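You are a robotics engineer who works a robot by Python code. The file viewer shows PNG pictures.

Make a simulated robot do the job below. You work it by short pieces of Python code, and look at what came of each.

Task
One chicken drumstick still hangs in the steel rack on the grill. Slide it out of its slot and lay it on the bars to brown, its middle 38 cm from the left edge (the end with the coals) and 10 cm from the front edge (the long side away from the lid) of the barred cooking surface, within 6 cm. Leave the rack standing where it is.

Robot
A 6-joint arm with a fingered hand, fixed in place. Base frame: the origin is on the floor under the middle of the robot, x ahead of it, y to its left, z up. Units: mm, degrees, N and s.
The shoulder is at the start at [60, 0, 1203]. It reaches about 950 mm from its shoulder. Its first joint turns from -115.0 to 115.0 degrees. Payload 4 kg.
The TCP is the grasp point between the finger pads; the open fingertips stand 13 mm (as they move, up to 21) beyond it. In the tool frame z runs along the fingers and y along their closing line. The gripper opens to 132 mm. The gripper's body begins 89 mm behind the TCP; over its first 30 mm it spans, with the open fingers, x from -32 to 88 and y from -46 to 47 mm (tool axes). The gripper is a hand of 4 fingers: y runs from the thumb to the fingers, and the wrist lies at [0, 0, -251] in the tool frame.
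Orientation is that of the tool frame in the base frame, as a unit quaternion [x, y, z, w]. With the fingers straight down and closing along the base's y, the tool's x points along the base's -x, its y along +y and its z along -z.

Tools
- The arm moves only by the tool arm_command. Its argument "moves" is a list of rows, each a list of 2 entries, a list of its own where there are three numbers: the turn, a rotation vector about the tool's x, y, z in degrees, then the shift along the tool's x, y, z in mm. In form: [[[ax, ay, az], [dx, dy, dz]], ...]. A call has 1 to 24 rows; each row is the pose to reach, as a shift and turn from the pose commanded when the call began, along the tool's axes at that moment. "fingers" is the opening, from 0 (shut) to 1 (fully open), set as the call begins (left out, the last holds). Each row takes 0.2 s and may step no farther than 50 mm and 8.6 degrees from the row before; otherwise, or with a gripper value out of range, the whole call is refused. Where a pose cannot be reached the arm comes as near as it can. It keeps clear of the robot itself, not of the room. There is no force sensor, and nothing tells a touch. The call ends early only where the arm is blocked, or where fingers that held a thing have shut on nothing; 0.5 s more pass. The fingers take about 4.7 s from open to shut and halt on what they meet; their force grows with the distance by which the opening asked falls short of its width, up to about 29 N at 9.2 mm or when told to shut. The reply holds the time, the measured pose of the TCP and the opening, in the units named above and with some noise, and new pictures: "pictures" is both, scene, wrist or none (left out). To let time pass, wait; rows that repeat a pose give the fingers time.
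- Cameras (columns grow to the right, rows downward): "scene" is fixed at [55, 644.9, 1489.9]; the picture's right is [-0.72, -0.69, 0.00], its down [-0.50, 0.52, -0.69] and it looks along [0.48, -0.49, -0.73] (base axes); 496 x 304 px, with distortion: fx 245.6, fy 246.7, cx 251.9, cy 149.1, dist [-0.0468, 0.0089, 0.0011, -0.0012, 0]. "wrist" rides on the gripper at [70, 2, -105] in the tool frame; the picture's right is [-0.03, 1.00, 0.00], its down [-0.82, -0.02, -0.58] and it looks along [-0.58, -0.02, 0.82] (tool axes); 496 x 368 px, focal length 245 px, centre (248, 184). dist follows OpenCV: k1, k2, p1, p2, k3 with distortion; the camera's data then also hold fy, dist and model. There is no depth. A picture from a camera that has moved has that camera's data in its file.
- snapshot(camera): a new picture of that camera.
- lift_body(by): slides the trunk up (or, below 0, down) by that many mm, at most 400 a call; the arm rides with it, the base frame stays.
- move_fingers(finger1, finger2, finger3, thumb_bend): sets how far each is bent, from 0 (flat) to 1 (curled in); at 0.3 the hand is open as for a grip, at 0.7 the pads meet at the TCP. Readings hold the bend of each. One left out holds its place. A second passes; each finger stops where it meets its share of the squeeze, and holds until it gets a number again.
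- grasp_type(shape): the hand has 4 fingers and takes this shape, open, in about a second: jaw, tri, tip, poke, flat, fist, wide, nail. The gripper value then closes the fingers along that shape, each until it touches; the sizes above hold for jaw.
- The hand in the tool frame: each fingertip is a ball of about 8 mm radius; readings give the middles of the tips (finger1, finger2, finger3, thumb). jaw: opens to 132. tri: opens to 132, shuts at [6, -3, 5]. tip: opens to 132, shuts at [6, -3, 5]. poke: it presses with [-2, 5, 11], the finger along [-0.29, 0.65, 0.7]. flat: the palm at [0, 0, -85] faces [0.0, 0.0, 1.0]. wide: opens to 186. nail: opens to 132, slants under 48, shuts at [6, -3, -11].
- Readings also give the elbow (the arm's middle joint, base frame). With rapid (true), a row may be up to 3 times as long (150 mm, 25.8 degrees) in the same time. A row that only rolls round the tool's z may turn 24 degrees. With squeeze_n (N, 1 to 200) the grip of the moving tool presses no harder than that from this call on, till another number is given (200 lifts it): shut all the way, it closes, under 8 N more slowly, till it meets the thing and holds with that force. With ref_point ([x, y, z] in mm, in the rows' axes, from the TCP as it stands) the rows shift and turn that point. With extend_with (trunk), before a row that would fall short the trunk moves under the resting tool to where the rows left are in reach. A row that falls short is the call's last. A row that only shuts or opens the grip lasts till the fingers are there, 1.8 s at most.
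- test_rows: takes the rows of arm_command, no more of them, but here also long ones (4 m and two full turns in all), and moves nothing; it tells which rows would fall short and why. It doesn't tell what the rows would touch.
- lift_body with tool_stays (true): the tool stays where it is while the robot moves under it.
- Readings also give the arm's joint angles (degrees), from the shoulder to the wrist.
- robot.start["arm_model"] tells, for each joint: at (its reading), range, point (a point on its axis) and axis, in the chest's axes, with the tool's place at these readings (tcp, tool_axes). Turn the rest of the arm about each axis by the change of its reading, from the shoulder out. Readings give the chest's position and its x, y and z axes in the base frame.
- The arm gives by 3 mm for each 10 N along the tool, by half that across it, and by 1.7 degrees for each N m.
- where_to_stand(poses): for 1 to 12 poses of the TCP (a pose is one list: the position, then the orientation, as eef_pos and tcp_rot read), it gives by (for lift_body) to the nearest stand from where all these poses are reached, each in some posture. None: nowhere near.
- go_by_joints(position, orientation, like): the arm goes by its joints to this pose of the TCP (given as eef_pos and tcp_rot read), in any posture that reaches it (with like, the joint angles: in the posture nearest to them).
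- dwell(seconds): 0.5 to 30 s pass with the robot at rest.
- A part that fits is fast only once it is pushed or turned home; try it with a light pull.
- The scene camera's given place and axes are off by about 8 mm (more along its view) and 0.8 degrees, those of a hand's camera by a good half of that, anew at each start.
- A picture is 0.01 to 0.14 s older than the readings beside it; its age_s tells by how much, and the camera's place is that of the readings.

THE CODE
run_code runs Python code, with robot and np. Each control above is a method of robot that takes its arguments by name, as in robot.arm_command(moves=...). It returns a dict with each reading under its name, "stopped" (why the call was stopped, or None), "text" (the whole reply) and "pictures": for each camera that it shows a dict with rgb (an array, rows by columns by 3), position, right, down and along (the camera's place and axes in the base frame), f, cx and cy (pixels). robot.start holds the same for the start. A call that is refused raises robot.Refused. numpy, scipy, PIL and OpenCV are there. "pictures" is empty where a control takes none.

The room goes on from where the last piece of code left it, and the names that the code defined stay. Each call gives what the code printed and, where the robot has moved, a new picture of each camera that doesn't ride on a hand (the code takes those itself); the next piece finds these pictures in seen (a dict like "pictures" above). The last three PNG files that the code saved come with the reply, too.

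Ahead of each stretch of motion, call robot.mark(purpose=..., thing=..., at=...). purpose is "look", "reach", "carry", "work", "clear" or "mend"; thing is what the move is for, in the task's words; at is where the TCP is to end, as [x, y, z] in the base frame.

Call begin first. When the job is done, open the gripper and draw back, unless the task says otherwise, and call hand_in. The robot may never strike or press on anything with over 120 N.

Request:
begin()

```text
The code runs in /workdir/runs/start0.
clock: 0.0
eef_pos: [265.0, 342.1, 1138.2]
tcp_rot: [-0.001, 1.0, 0.001, 0.0]
opening: 131.8
shape: jaw
bend: [0.3, 0.3, 0.3, 0.3]
fingertips: [[18.1, 73.9, 4.6], [-19.2, 73.9, 5.1], [-17.9, -74.0, 5.6], [18.2, -74.1, 4.3]]
joint angles: [-59.0, 17.4, 0.0, 115.1, 0.0, 47.6, -31.0]
elbow: [135.8, 129.6, 1563.3]
trunk travel left (down, up): [-910.0, 80.0]
chest position: [0.2, 0.5, 1204.2]
chest axes: [[1.0, 0.0004, 0.0], [-0.0004, 1.0, 0.0], [0.0, 0.0, 1.0]]
at 0 s; pictures: scene
```

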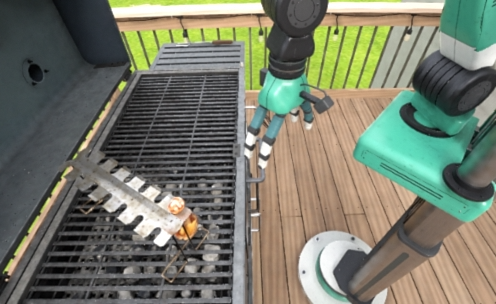

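```python
from PIL import Image
import cv2
print({k:v for k,v in robot.start.items() if k!='pictures'})
s=robot.snapshot(camera='scene'); w=robot.snapshot(camera='wrist')
S=s['pictures']['scene']; W=w['pictures']['wrist']
print({k:v for k,v in S.items() if k!='rgb'}); print({k:v for k,v in W.items() if k!='rgb'})
def save(p,name,sc=3,box=None):
    im=Image.fromarray(p['rgb'] if isinstance(p,dict) else p)
    if box: im=im.crop(box)
    im=im.resize((im.width*sc,im.height*sc),Image.BICUBIC); im.save(name)
save(S,'s.png');save(W,'w.png',2);save(S,'c.png',7,(60,140,240,300))
```

```text
{'stopped': None, 'text': 'clock: 0.0\neef_pos: [265.0, 342.1, 1138.2]\ntcp_rot: [-0.001, 1.0, 0.001, 0.0]\nopening: 131.8\nshape: jaw\nbend: [0.3, 0.3, 0.3, 0.3]\nfingertips: [[18.1, 73.9, 4.6], [-19.2, 73.9, 5.1], [-17.9, -74.0, 5.6], [18.2, -74.1, 4.3]]\njoint angles: [-59.0, 17.4, 0.0, 115.1, 0.0, 47.6, -31.0]\nelbow: [135.8, 129.6, 1563.3]\ntrunk travel left (down, up): [-910.0, 80.0]\nchest position: [0.2, 0.5, 1204.2]\nchest axes: [[1.0, 0.0004, 0.0], [-0.0004, 1.0, 0.0], [0.0, 0.0, 1.0]]', 'clock': 0.0, 'eef_pos': [265.0, 342.1, 1138.2], 'tcp_rot': [-0.001, 1.0, 0.001, 0.0], 'opening': 131.8, 'shape': 'jaw', 'bend': [0.3, 0.3, 0.3, 0.3], 'fingertips': [[18.1, 73.9, 4.6], [-19.2, 73.9, 5.1], [-17.9, -74.0, 5.6], [18.2, -74.1, 4.3]], 'joint angles': [-59.0, 17.4, 0.0, 115.1, 0.0, 47.6, -31.0], 'elbow': [135.8, 129.6, 1563.3], 'trunk travel left (down, up)': [-910.0, 80.0], 'chest position': [0.2, 0.5, 1204.2], 'chest axes': [[1.0, 0.0004, 0.0], [-0.0004, 1.0, 0.0], [0.0, 0.0, 1.0]], 'arm_model': {'at': [-59.04, 17.37, 0.0, 115.06, -0.01, 47.57, -30.99], 'range': [[-112.0, 112.0], [-18.0, 155.0], [0.0, 0.0], [2.0, 147.0], [-164.0, 164.0], [-115.0, 115.0], [-172.0, 172.0]], 'point': [[60.0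, 0.0, -100.0], [60.0, 0.0, 0.0], [78.0, 30.0, 111.6], [138.2, 130.3, 360.9], [187.6, 212.7, 323.6], [265.1, 341.8, 185.9], [265.1, 341.8, 115.9]], 'axis': [[0.0, 0.0, -1.0], [-0.8575, 0.5145, 0.0], [0.0, 0.0, 0.0], [-0.8575, 0.5145, 0.0], [0.3797, 0.6328, -0.6748], [-0.8575, 0.5144, -0.0001], [0.0, -0.0001, -1.0]], 'slides': [False, False, False, False, False, False, False], 'tcp': [265.1, 341.8, -65.5], 'tool_axes': [[-1.0, -0.0005, 0.0], [-0.0005, 1.0, -0.0001], [0.0, -0.0001, -1.0]]}}
{'position': array([  55. ,  644.9, 1489.9]), 'right': array([-0.7204, -0.6935,  0.    ]), 'down': array([-0.5049,  0.5244, -0.6856]), 'along': array([ 0.4755, -0.4939, -0.7279]), 'f': 245.6, 'cx': 251.9, 'cy': 149.1, 'fy': 246.7, 'dist': array([-0.0468,  0.0089,  0.0011, -0.0012,  0.    ]), 'model': 'radial', 'age_s': 0.08}
{'position': array([ 194.2,  343.7, 1242. ]), 'right': array([0.0239, 0.9997, 0.0012]), 'down': array([ 0.8158, -0.0201,  0.5781]), 'along': array([ 0.5779, -0.0128, -0.816 ]), 'f': 245.0, 'cx': 248.0, 'cy': 184.0, 'age_s': 0.04}
at 0 s; pictures: s.png, w.png, c.png
```

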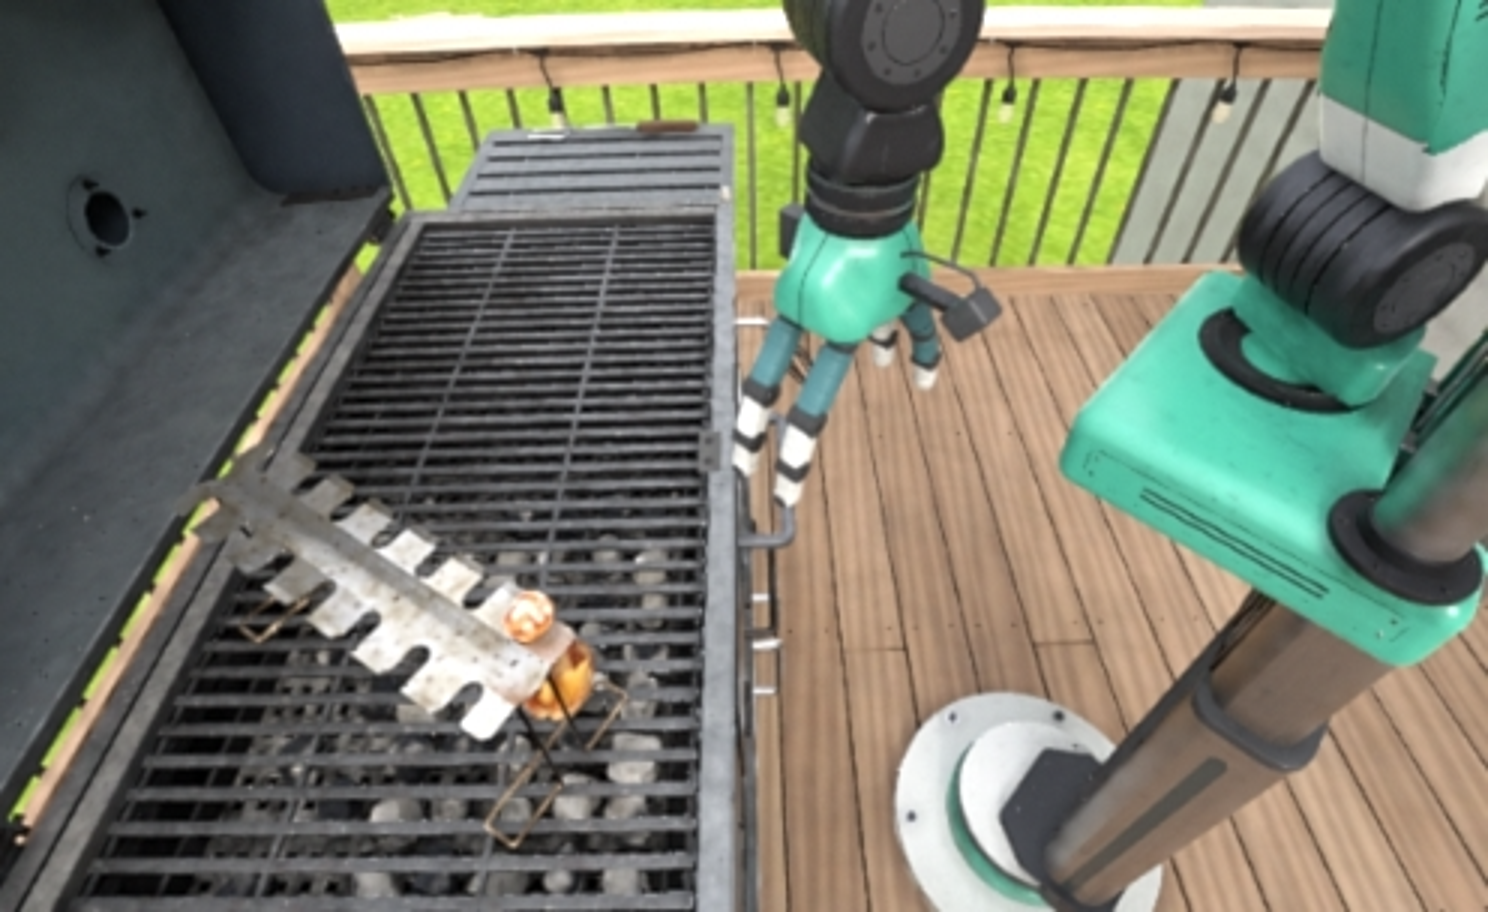

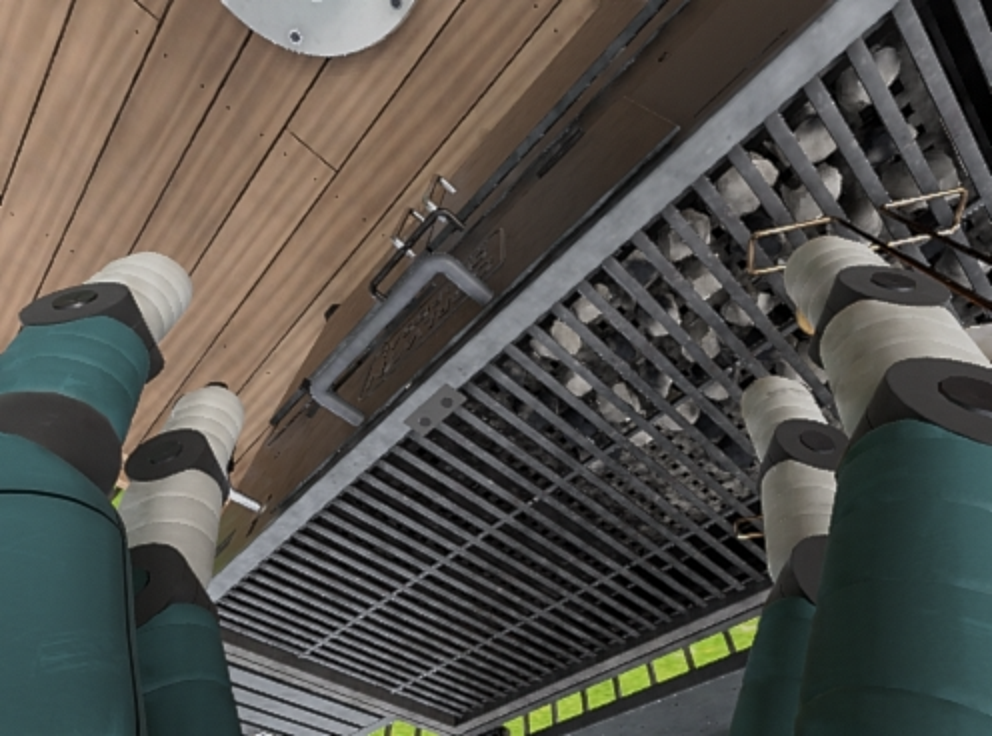

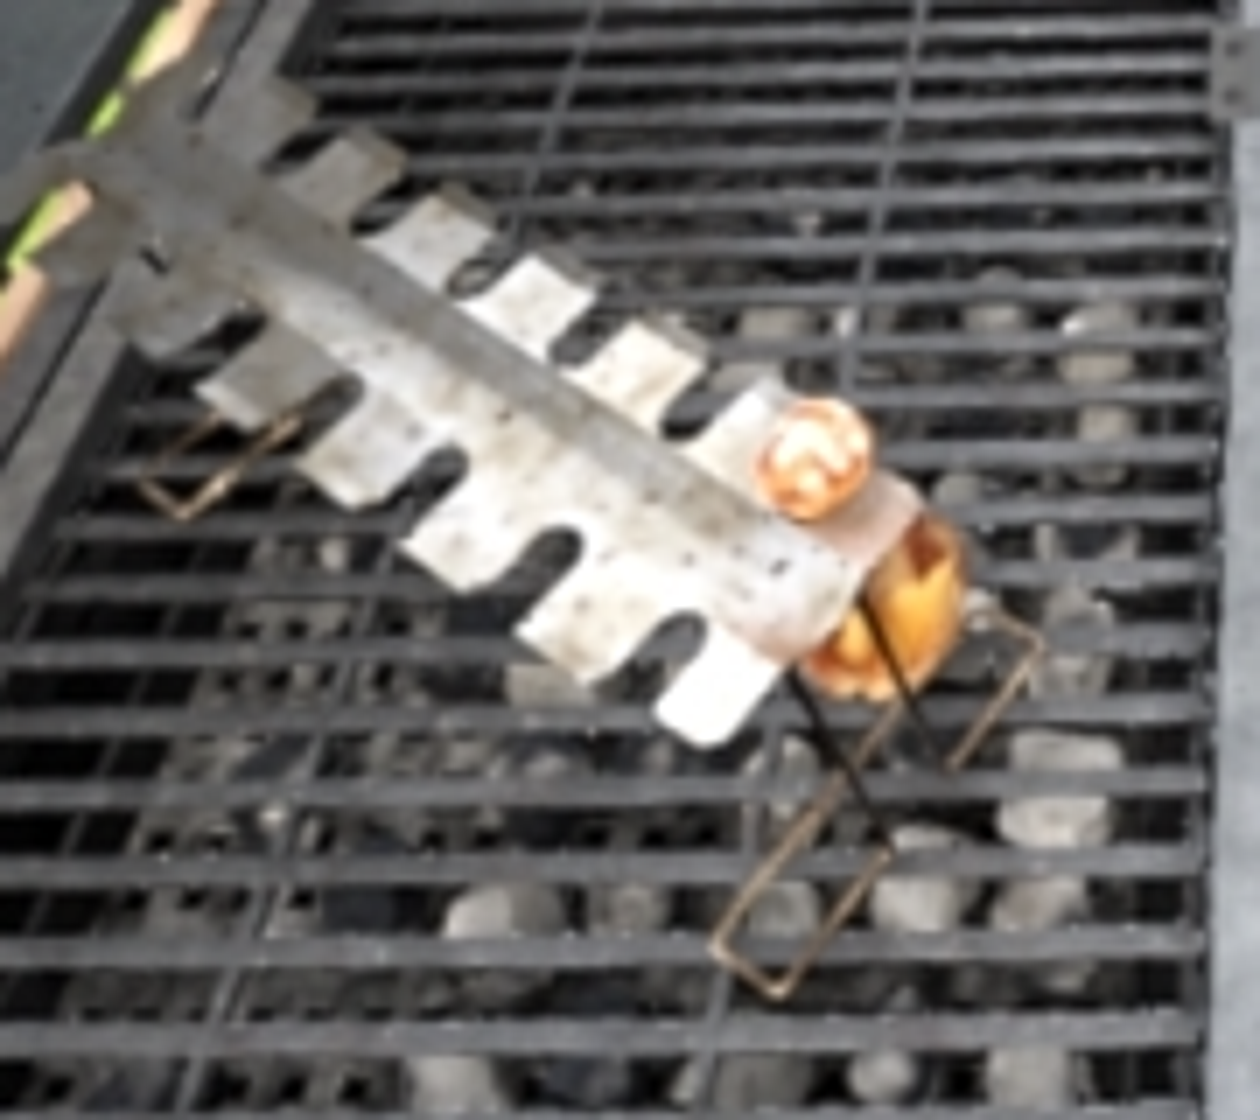

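```python
from scipy.spatial.transform import Rotation as Rot
def ray(P,u,v):
    if 'dist' in P and P['dist'] is not None:
        K=np.array([[P['f'],0,P['cx']],[0,P['fy'],P['cy']],[0,0,1]])
        x,y=cv2.undistortPoints(np.array([[[u,v]]],float),K,np.array(P['dist']))[0,0]
    else: x,y=(u-P['cx'])/P['f'],(v-P['cy'])/P['f']
    d=x*np.array(P['right'])+y*np.array(P['down'])+np.array(P['along'])
    return np.array(P['position'],float),d/np.linalg.norm(d)
def proj(P,X):
    X=np.atleast_2d(X)-P['position']
    c=np.stack([X@P['right'],X@P['down'],X@P['along']],1)
    x=c[:,0]/c[:,2];y=c[:,1]/c[:,2]
    if 'dist' in P:
        k1,k2,p1,p2,k3=P['dist'];r2=x*x+y*y;k=1+k1*r2+k2*r2*r2
        x,y=x*k+2*p1*x*y+p2*(r2+2*x*x),y*k+p1*(r2+2*y*y)+2*p2*x*y
    return np.stack([x*P['f']+P['cx'],y*P.get('fy',P['f'])+P['cy']],1)
def onz(P,u,v,z):
    o,d=ray(P,u,v);return o+d*(z-o[2])/d[2]
def tri(*obs):
    A=np.zeros((3,3));b=np.zeros(3);rs=[]
    for P,u,v in obs:
        o,d=ray(P,u,v);M=np.eye(3)-np.outer(d,d);A+=M;b+=M@o;rs.append((o,M))
    X=np.linalg.solve(A,b);return X.round(1),[round(np.linalg.norm(M@(X-o)),1) for o,M in rs]
def px(x,y,sc,x0=0,y0=0): return (x0+(x+.5)/sc-.5,y0+(y+.5)/sc-.5)
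for n,a,b in [('f1',(715,950),(958,230)),('f2',(778,995),(965,190)),('f3',(1043,643),(755,235))]:
    print(n,tri((S,*px(*a,7,60,140)),(W,*px(*b,2))))
print('plate',tri((S,*px(712,451,3)),(W,*px(436,411,2))))
print('far corner',tri((S,*px(422,224,3)),(W,*px(457,722,2))))
save(W,'w.png',5,(296,0,496,200)); save(W,'w2.png',5,(80,170,300,368)); save(S,'c.png',6,(90,30,280,200))
```

```text
f1 (array([318.7, 665. , 904.2]), [np.float64(3.0), np.float64(3.0)])
f2 (array([292.9, 658.4, 901.5]), [np.float64(2.0), np.float64(2.0)])
f3 (array([322. , 525.2, 902.1]), [np.float64(0.8), np.float64(0.8)])
plate (array([470.6, 284.9, 908.9]), [np.float64(3.4), np.float64(3.4)])
far corner (array([1147.1,  259.6,  909.3]), [np.float64(7.2), np.float64(7.2)])
at 0 s; pictures: w.png, w2.png, c.png
```

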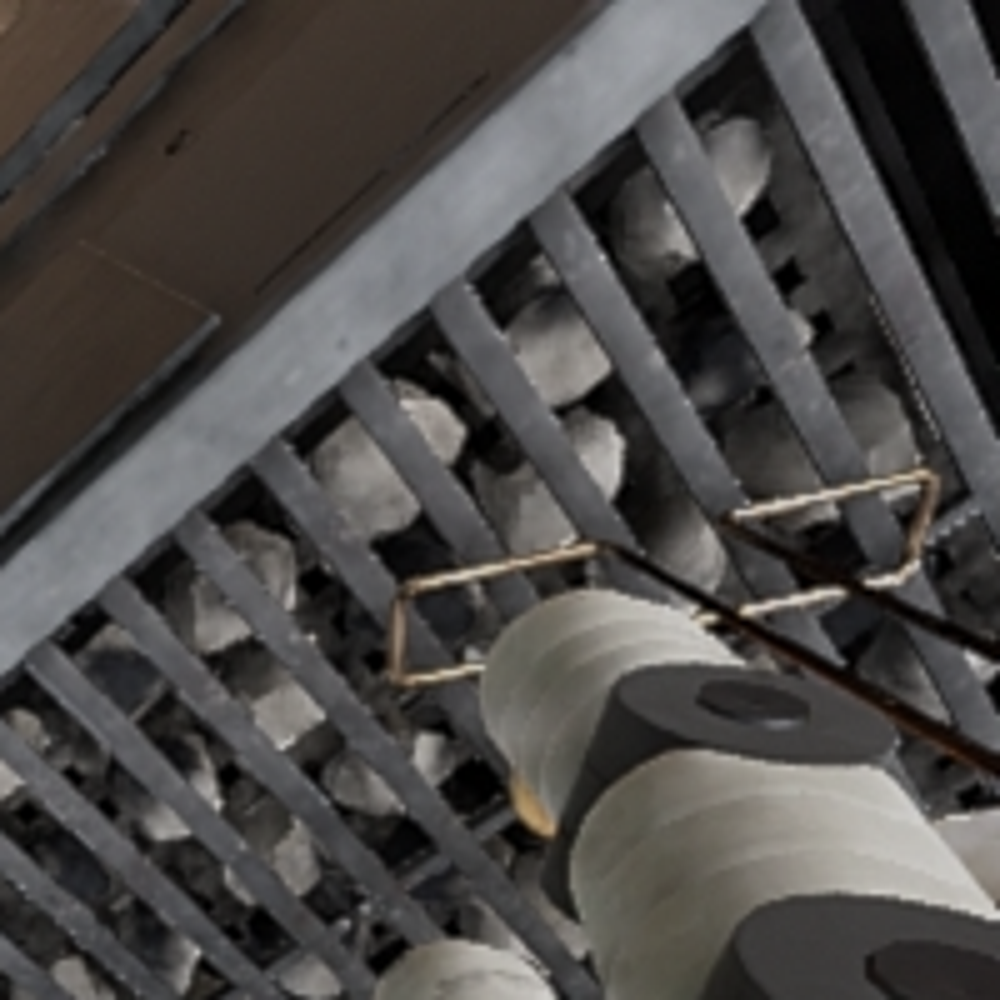

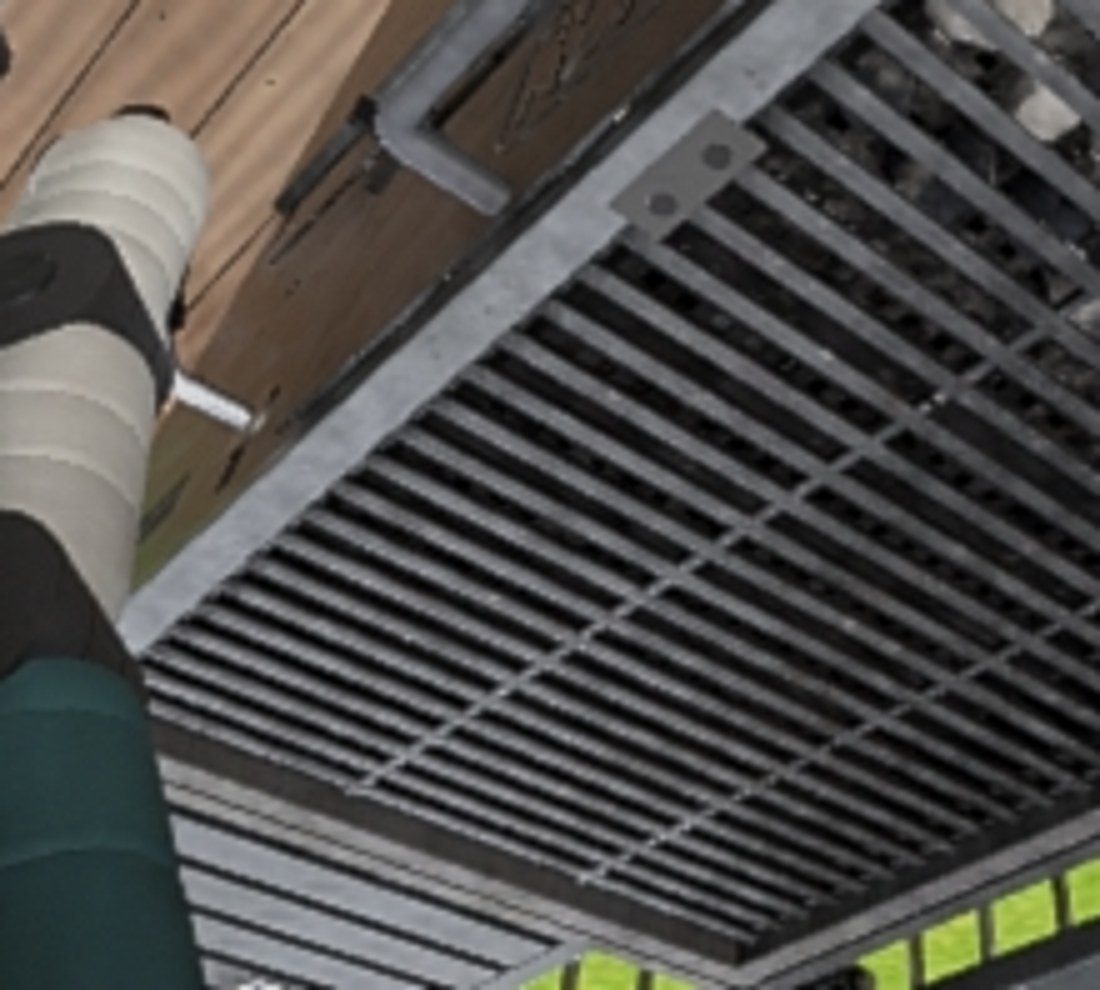

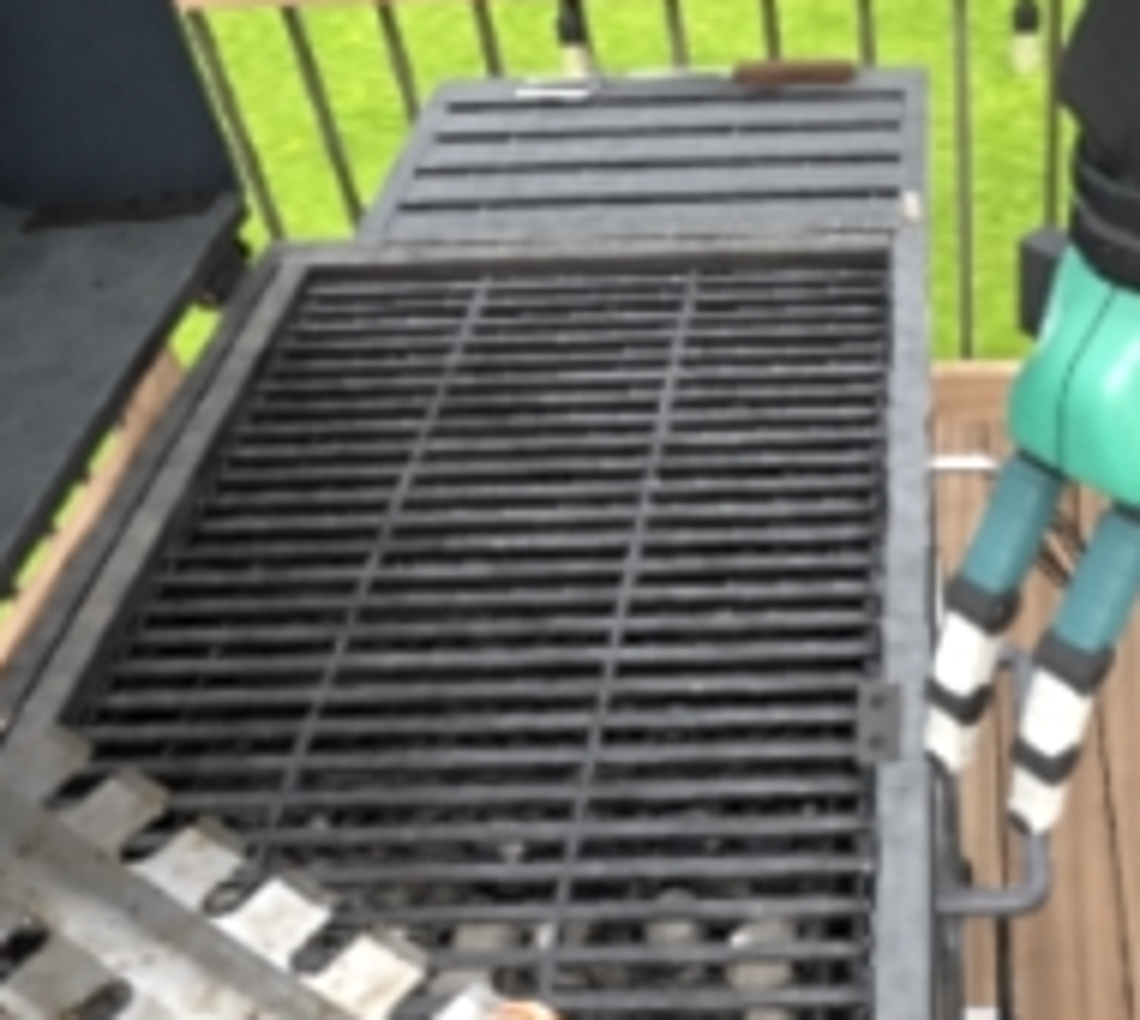

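```python
def ortho(P,z,x0,x1,y0,y1,sc=1.0,grid=50):
    # picture: right=+x, up=+y
    xs=np.arange(x0,x1,1/sc);ys=np.arange(y1,y0,-1/sc)
    XX,YY=np.meshgrid(xs,ys);X=np.stack([XX.ravel(),YY.ravel(),np.full(XX.size,z)],1)
    uv=proj(P,X).astype(np.float32)
    uv[(X-P['position'])@P['along']<10]=-100
    im=cv2.remap(np.ascontiguousarray(P['rgb']),uv[:,0].reshape(XX.shape),uv[:,1].reshape(XX.shape),cv2.INTER_CUBIC)
    ov=im.copy()
    for x in range(int(np.ceil(x0/grid)*grid),x1,grid):
        cv2.line(ov,(int((x-x0)*sc),0),(int((x-x0)*sc),im.shape[0]),(0,255,255),1)
    for y in range(int(np.ceil(y0/grid)*grid),y1,grid):
        cv2.line(ov,(0,int((y1-y)*sc)),(im.shape[1],int((y1-y)*sc)),(0,255,255),1)
    im=cv2.addWeighted(im,.75,ov,.25,0)
    for x in range(int(np.ceil(x0/grid)*grid),x1,grid): cv2.putText(im,str(x),(int((x-x0)*sc),12),0,.4,(255,255,0))
    for y in range(int(np.ceil(y0/grid)*grid),y1,grid): cv2.putText(im,str(y),(0,int((y1-y)*sc)),0,.4,(255,255,0))
    return im
def avg(cam,n=8):
    ps=[robot.snapshot(camera=cam)['pictures'][cam] for i in range(n)]
    P=dict(ps[-1]);P['rgb']=np.mean([p['rgb'] for p in ps],0).round().astype(np.uint8)
    for k in ['position','right','down','along']: P[k]=np.mean([p[k] for p in ps],0)
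    return P
S=avg('scene');W=avg('wrist')
Image.fromarray(ortho(S,900,100,1200,-150,1000,1)).save('a.png')
Image.fromarray(ortho(W,900,100,1200,-150,1000,1)).save('b.png')
Image.fromarray(ortho(S,1035,230,680,480,780,3,20)).save('c.png')
```

```text
at 0 s; pictures: a.png, b.png, c.png
```

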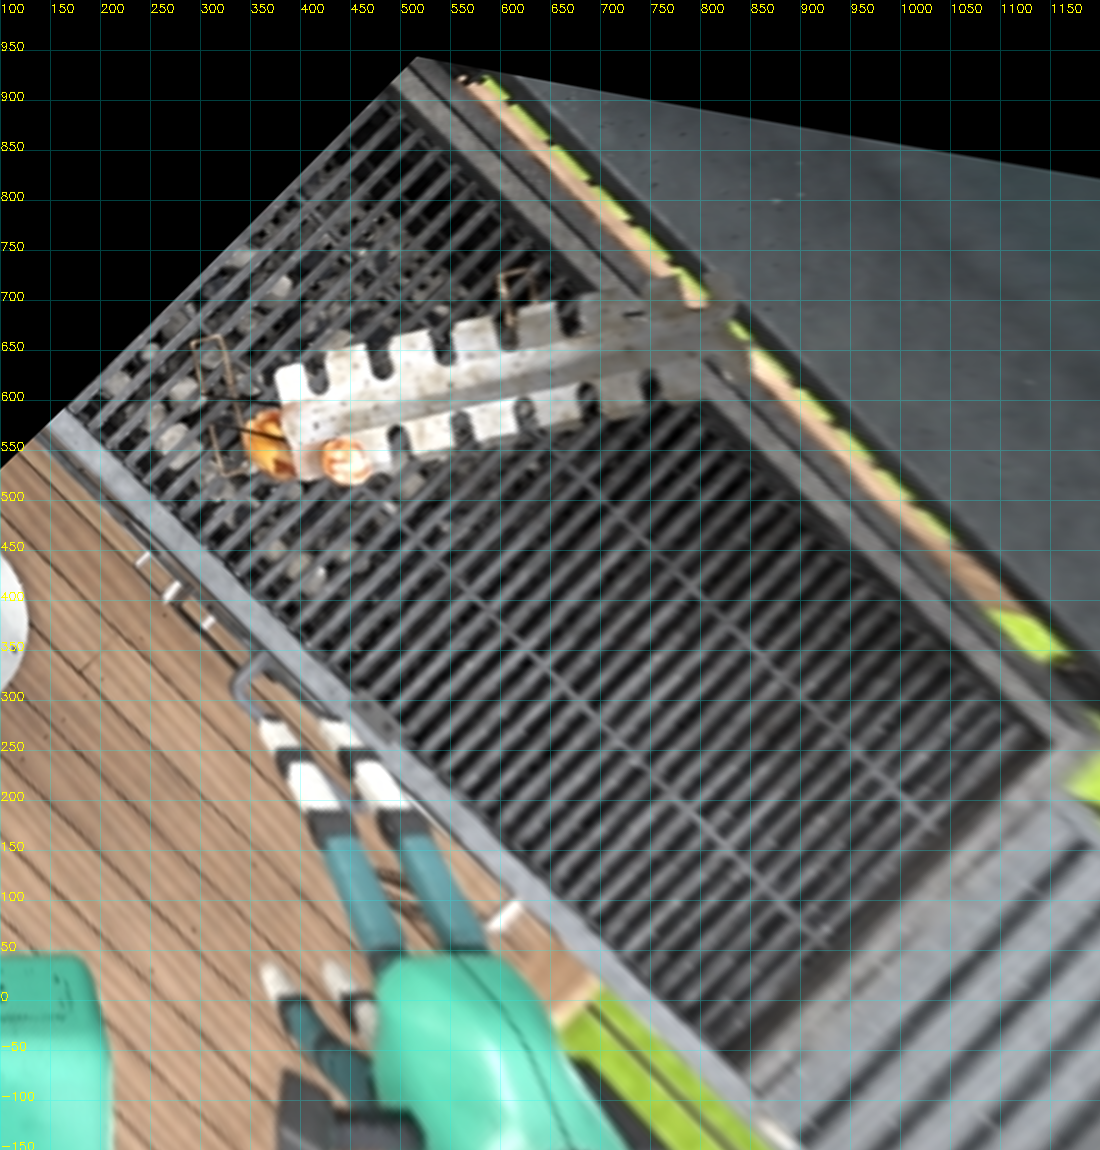

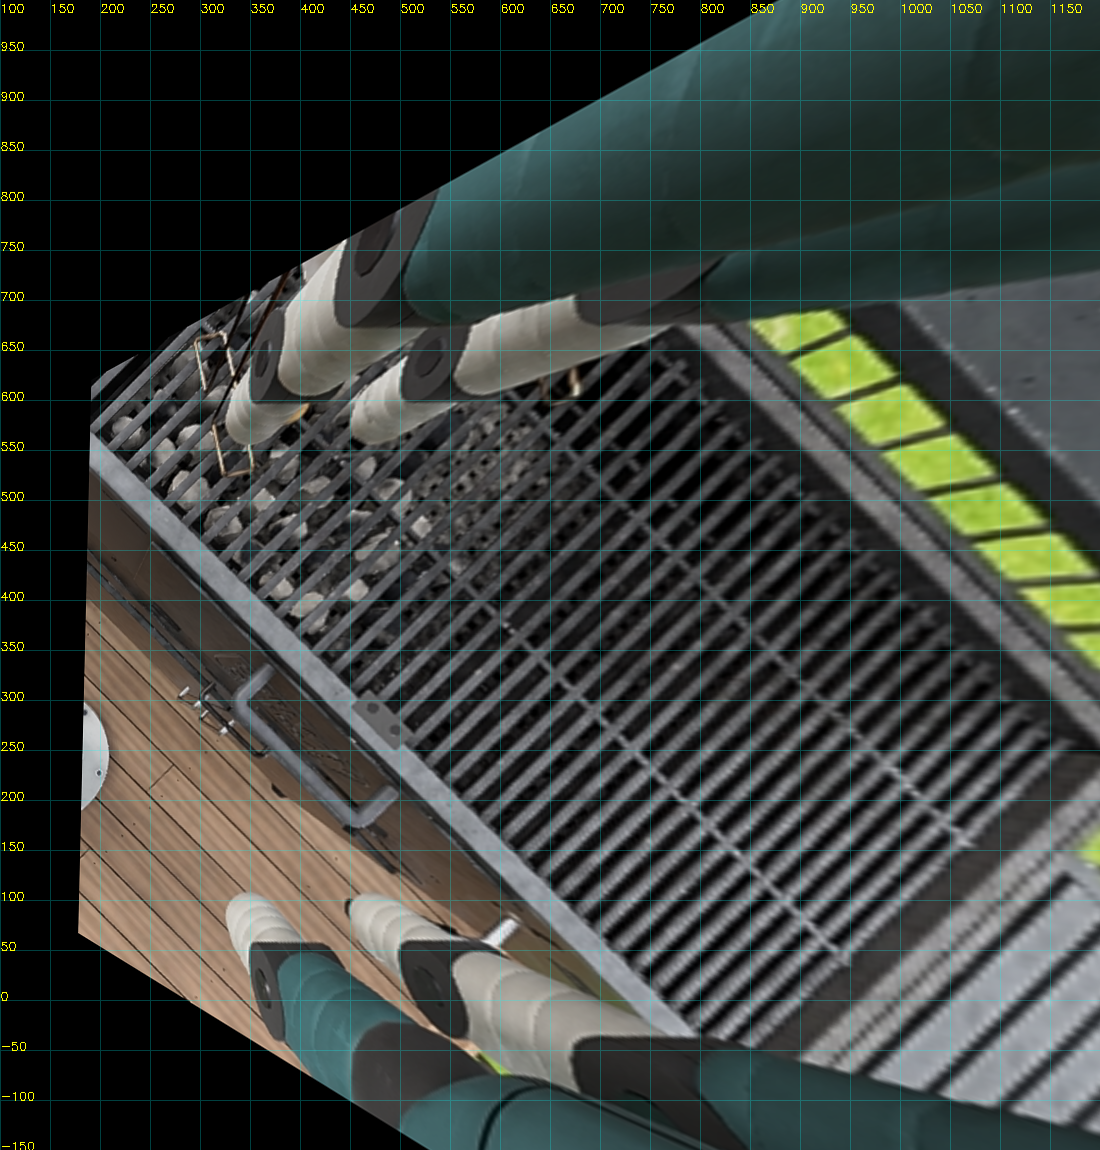

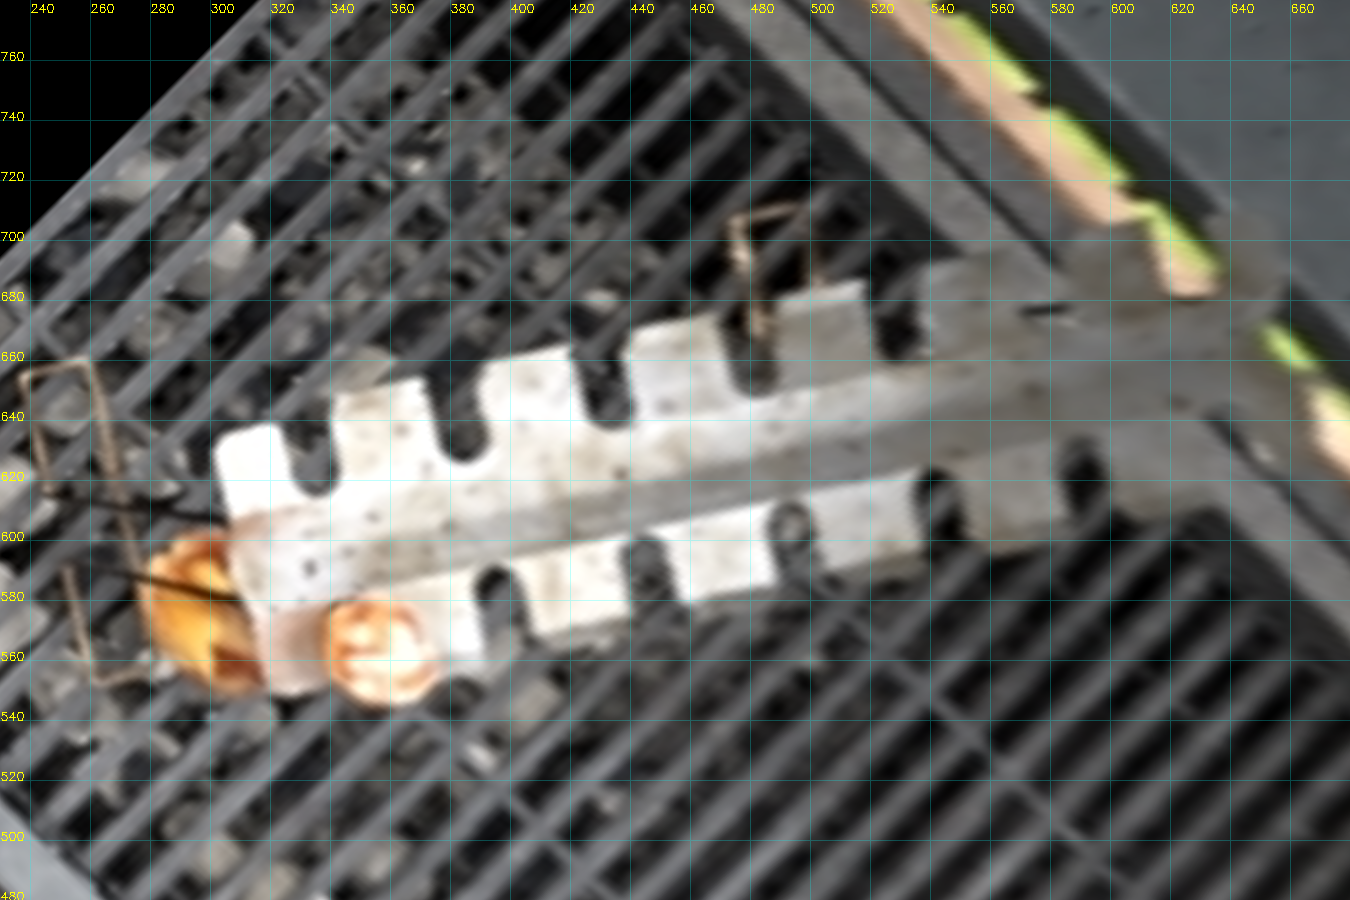

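```python
from scipy.spatial.transform import Slerp
from scipy.optimize import least_squares
AM=robot.start['arm_model']
def fk(q,cz=1204.2):
    p=np.array(AM['tcp'],float);R=np.array(AM['tool_axes']).T
    for i in reversed(range(7)):
        a=np.array(AM['axis'][i]);
        if np.linalg.norm(a)<.5: continue
        r=Rot.from_rotvec(a*np.radians(q[i]-AM['at'][i])).as_matrix();c=np.array(AM['point'][i])
        p=r@(p-c)+c;R=r@R
    return p+[0,0,cz],Rot.from_matrix(R)
def ik(p,R,q0,cz=1204.2):
    def f(q):
        a,b=fk(q,cz);return np.r_[a-p,(b*R.inv()).as_rotvec()*300,q[2]]
    r=least_squares(f,q0);return r.x,np.linalg.norm(r.fun)
def ori(az,tilt):
    a,t=np.radians([az,tilt]);h=np.array([np.cos(a),np.sin(a),0]);u=np.array([0,0,1.])
    z=h*np.cos(t)-u*np.sin(t);x=h*np.sin(t)+u*np.cos(t)
    return Rot.from_matrix(np.stack([x,np.cross(z,x),z],1))
cmd=[np.array(robot.start['eef_pos']),Rot.from_quat(robot.start['tcp_rot'])]
def rows_of(poses):
    p0,R0=cmd
    return [[np.degrees((R0.inv()*R).as_rotvec()).tolist(),R0.inv().apply(np.array(p)-p0).tolist()] for p,R in poses]
def ease(n):
    t=np.arange(1,n+1)/n;return .5*t+.5*(3*t*t-2*t**3)
def line(p,R,n,start=None):
    p0,R0=start or cmd;sl=Slerp([0,1],Rot.concatenate([R0,R]))
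    return [(p0+(np.array(p)-p0)*s,sl(min(s,1))) for s in ease(n)]
def go(poses,**kw):
    r=robot.arm_command(moves=rows_of(poses),**kw)
    cmd[0],cmd[1]=np.array(poses[-1][0],float),poses[-1][1]
    print(r['text']);print('stopped',r['stopped'],'err',(np.array(r['eef_pos'])-cmd[0]).round(1),np.degrees((Rot.from_quat(r['tcp_rot'])*cmd[1].inv()).magnitude()).round(2))
    return r
path=line([395,440,1060],ori(112,20),16)
q=np.array(AM['at'])
for p,R in path:
    q,e=ik(p,R,q);print(p.round(),q.round(),round(e,1))
print(robot.test_rows(moves=rows_of(path))['text'])
```

```text
[ 270.  346. 1135.] [-57.  18.   0. 114.   4.  47. -33.] 0.0
[ 276.  350. 1132.] [-55.  19.  -0. 114.   9.  47. -36.] 0.0
[ 283.  356. 1127.] [-52.  21.  -0. 113.  14.  47. -40.] 0.0
[ 291.  362. 1122.] [-49.  23.   0. 112.  21.  48. -44.] 0.0
[ 300.  369. 1117.] [-46.  25.   0. 111.  27.  48. -47.] 0.0
[ 310.  376. 1111.] [-43.  27.  -0. 110.  34.  50. -51.] 0.0
[ 320.  383. 1105.] [-40.  30.  -0. 109.  41.  51. -54.] 0.0
[ 330.  391. 1099.] [-37.  33.  -0. 108.  48.  53. -57.] 0.0
[ 340.  399. 1093.] [-35.  36.  -0. 108.  55.  55. -60.] 0.0
[ 350.  406. 1087.] [-33.  39.  -0. 107.  61.  57. -62.] 0.0
[ 360.  413. 1081.] [-31.  42.  -0. 107.  67.  60. -63.] 0.0
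[ 369.  420. 1076.] [-30.  44.   0. 106.  72.  62. -65.] 0.0
[ 377.  426. 1071.] [-29.  47.   0. 106.  77.  64. -66.] 0.0
[ 384.  432. 1067.] [-28.  49.  -0. 106.  81.  66. -66.] 0.0
[ 390.  436. 1063.] [-28.  51.   0. 106.  85.  68. -67.] 0.0
[ 395.  440. 1060.] [-28.  53.   0. 106.  87.  69. -67.] 0.0
every row is in reach
fingertips at the last pose, as now bent (base frame): [[460.0, 477.0, 1074.0], [464.0, 466.0, 1041.0], [327.0, 410.0, 1041.0], [323.0, 422.0, 1075.0]]
at 0 s; pictures: scene
```

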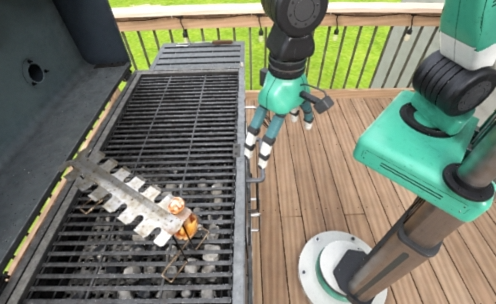

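```python
robot.mark(purpose='reach',thing='chicken drumstick',at=[395,440,1045])
r=go(line([395,440,1045],ori(112,20),16))
W1=avg('wrist');S1=avg('scene')
save(W1,'a.png',3)
```

```text
clock: 3.8
eef_pos: [395.1, 440.1, 1043.6]
tcp_rot: [0.46, 0.68, 0.319, -0.475]
opening: 131.8
shape: jaw
bend: [0.3, 0.3, 0.3, 0.3]
fingertips: [[18.1, 73.9, 4.6], [-19.2, 73.9, 5.1], [-17.9, -74.0, 5.6], [18.2, -74.1, 4.3]]
joint angles: [-27.6, 54.5, 0.0, 105.2, 87.7, 69.1, -68.1]
elbow: [358.1, 157.6, 1396.3]
joints allow a turn about the tool's z of: [240.0, -100.0]
trunk travel left (down, up): [-910.0, 80.0]
chest position: [0.1, 0.5, 1204.2]
chest axes: [[1.0, 0.0, 0.0001], [0.0, 1.0, 0.0], [-0.0001, 0.0, 1.0]]
stopped None err [ 0.1  0.1 -1.4] 0.31
at 4 s; pictures: scene, a.png
```

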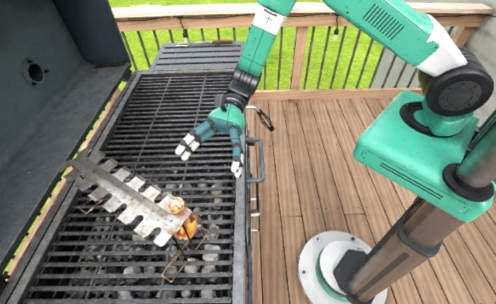

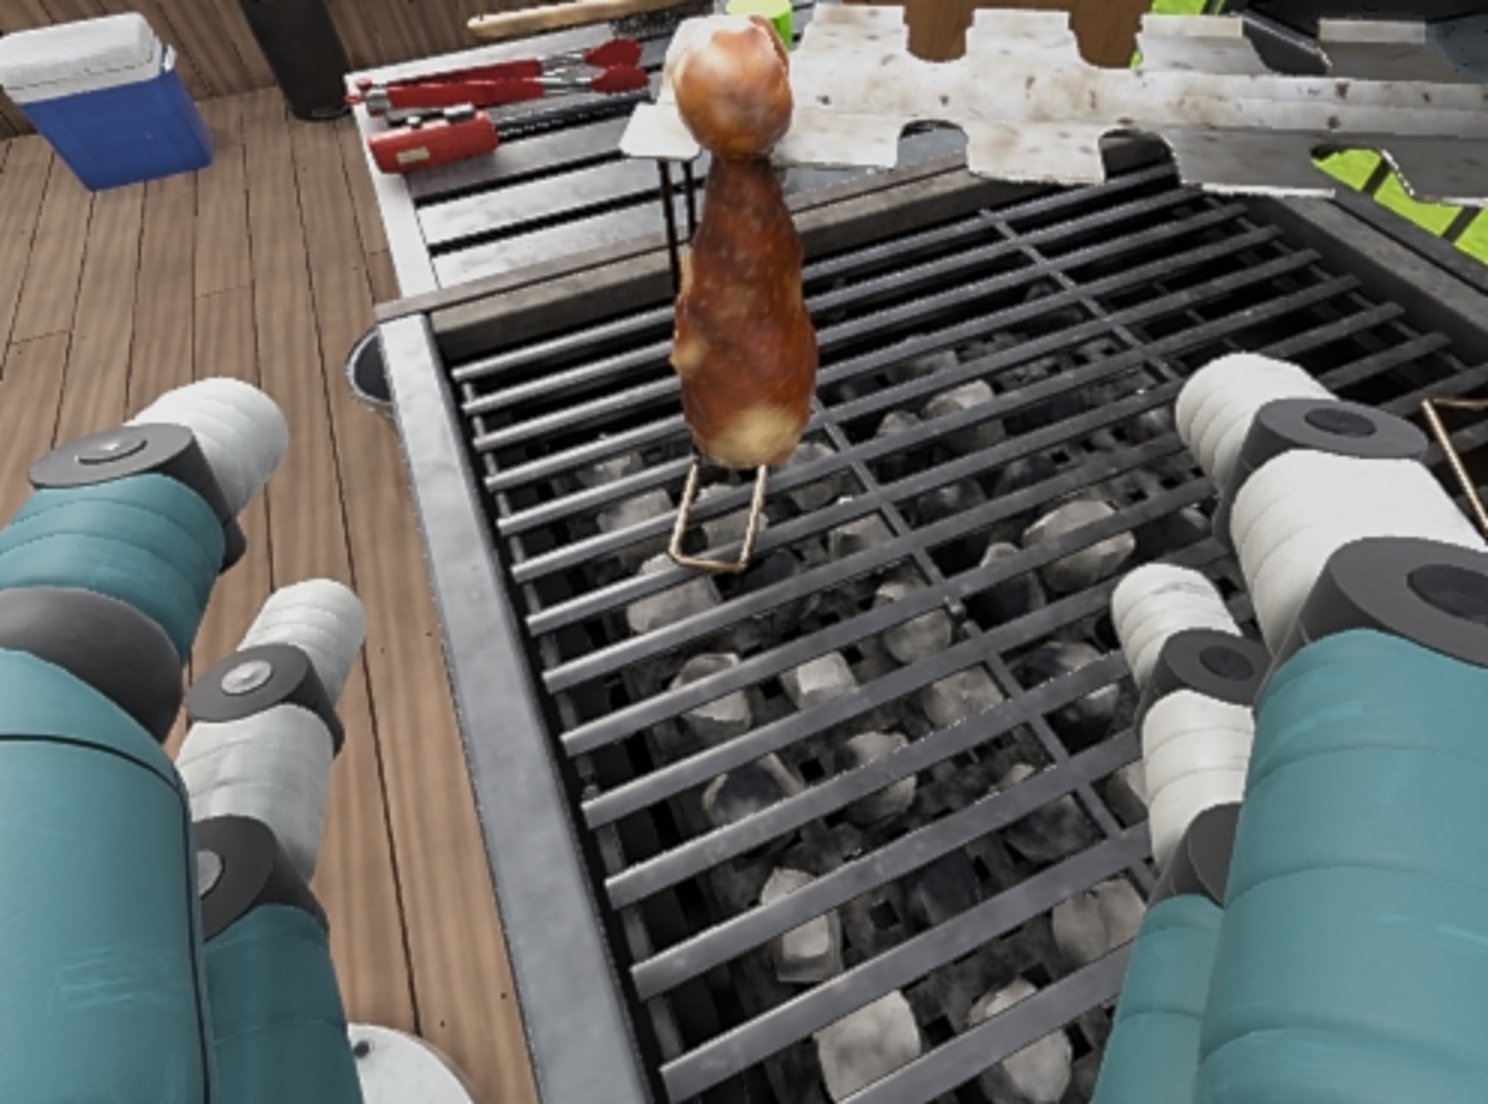

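```python
print('f3',tri((W1,*px(673,556,3)),(W,*px(403,590,5,296,0))), tri((W1,*px(673,556,3)),(S,*px(1043,643,7,60,140))))
print('f4',tri((W1,*px(742,570,3)),(W,*px(397,682,5,296,0))))
print('knob',tri((W1,*px(735,88,3)),(S,*px(815,458,7,60,140))))
print('meat',tri((W1,*px(745,365,3)),(S,*px(885,605,7,60,140))))
print('tab',tri((W1,*px(622,151,3)),(S,*px(925,500,7,60,140))))
print('slot2 far end',tri((W1,*px(937,62,3)),(S,*px(568,527,7,60,140))))
print('slot3 far end',tri((W1,*px(1108,69,3)),(S,*px(455,449,7,60,140))))
Image.fromarray(ortho(W1,900,60,700,300,950,2)).save('a.png')
save(W1,'b.png',7,(190,0,400,200))
save(S1,'c.png',12,(135,175,225,290))
```

```text
f3 (array([326.2, 524.3, 891.5]), [np.float64(4.7), np.float64(4.7)]) (array([326.4, 521.6, 888.6]), [np.float64(1.2), np.float64(1.2)])
f4 (array([355.6, 530. , 890.2]), [np.float64(5.8), np.float64(5.8)])
knob (array([ 342.6,  566.3, 1054.1]), [np.float64(0.4), np.float64(0.4)])
meat (array([342.5, 565.2, 960.5]), [np.float64(0.3), np.float64(0.3)])
tab (array([ 315.9,  549.4, 1041.8]), [np.float64(0.7), np.float64(0.7)])
slot2 far end (array([ 383.9,  627.5, 1041.6]), [np.float64(0.2), np.float64(0.2)])
slot3 far end (array([ 432.9,  638.6, 1041.2]), [np.float64(0.7), np.float64(0.7)])
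at 4 s; pictures: a.png, b.png, c.png
```

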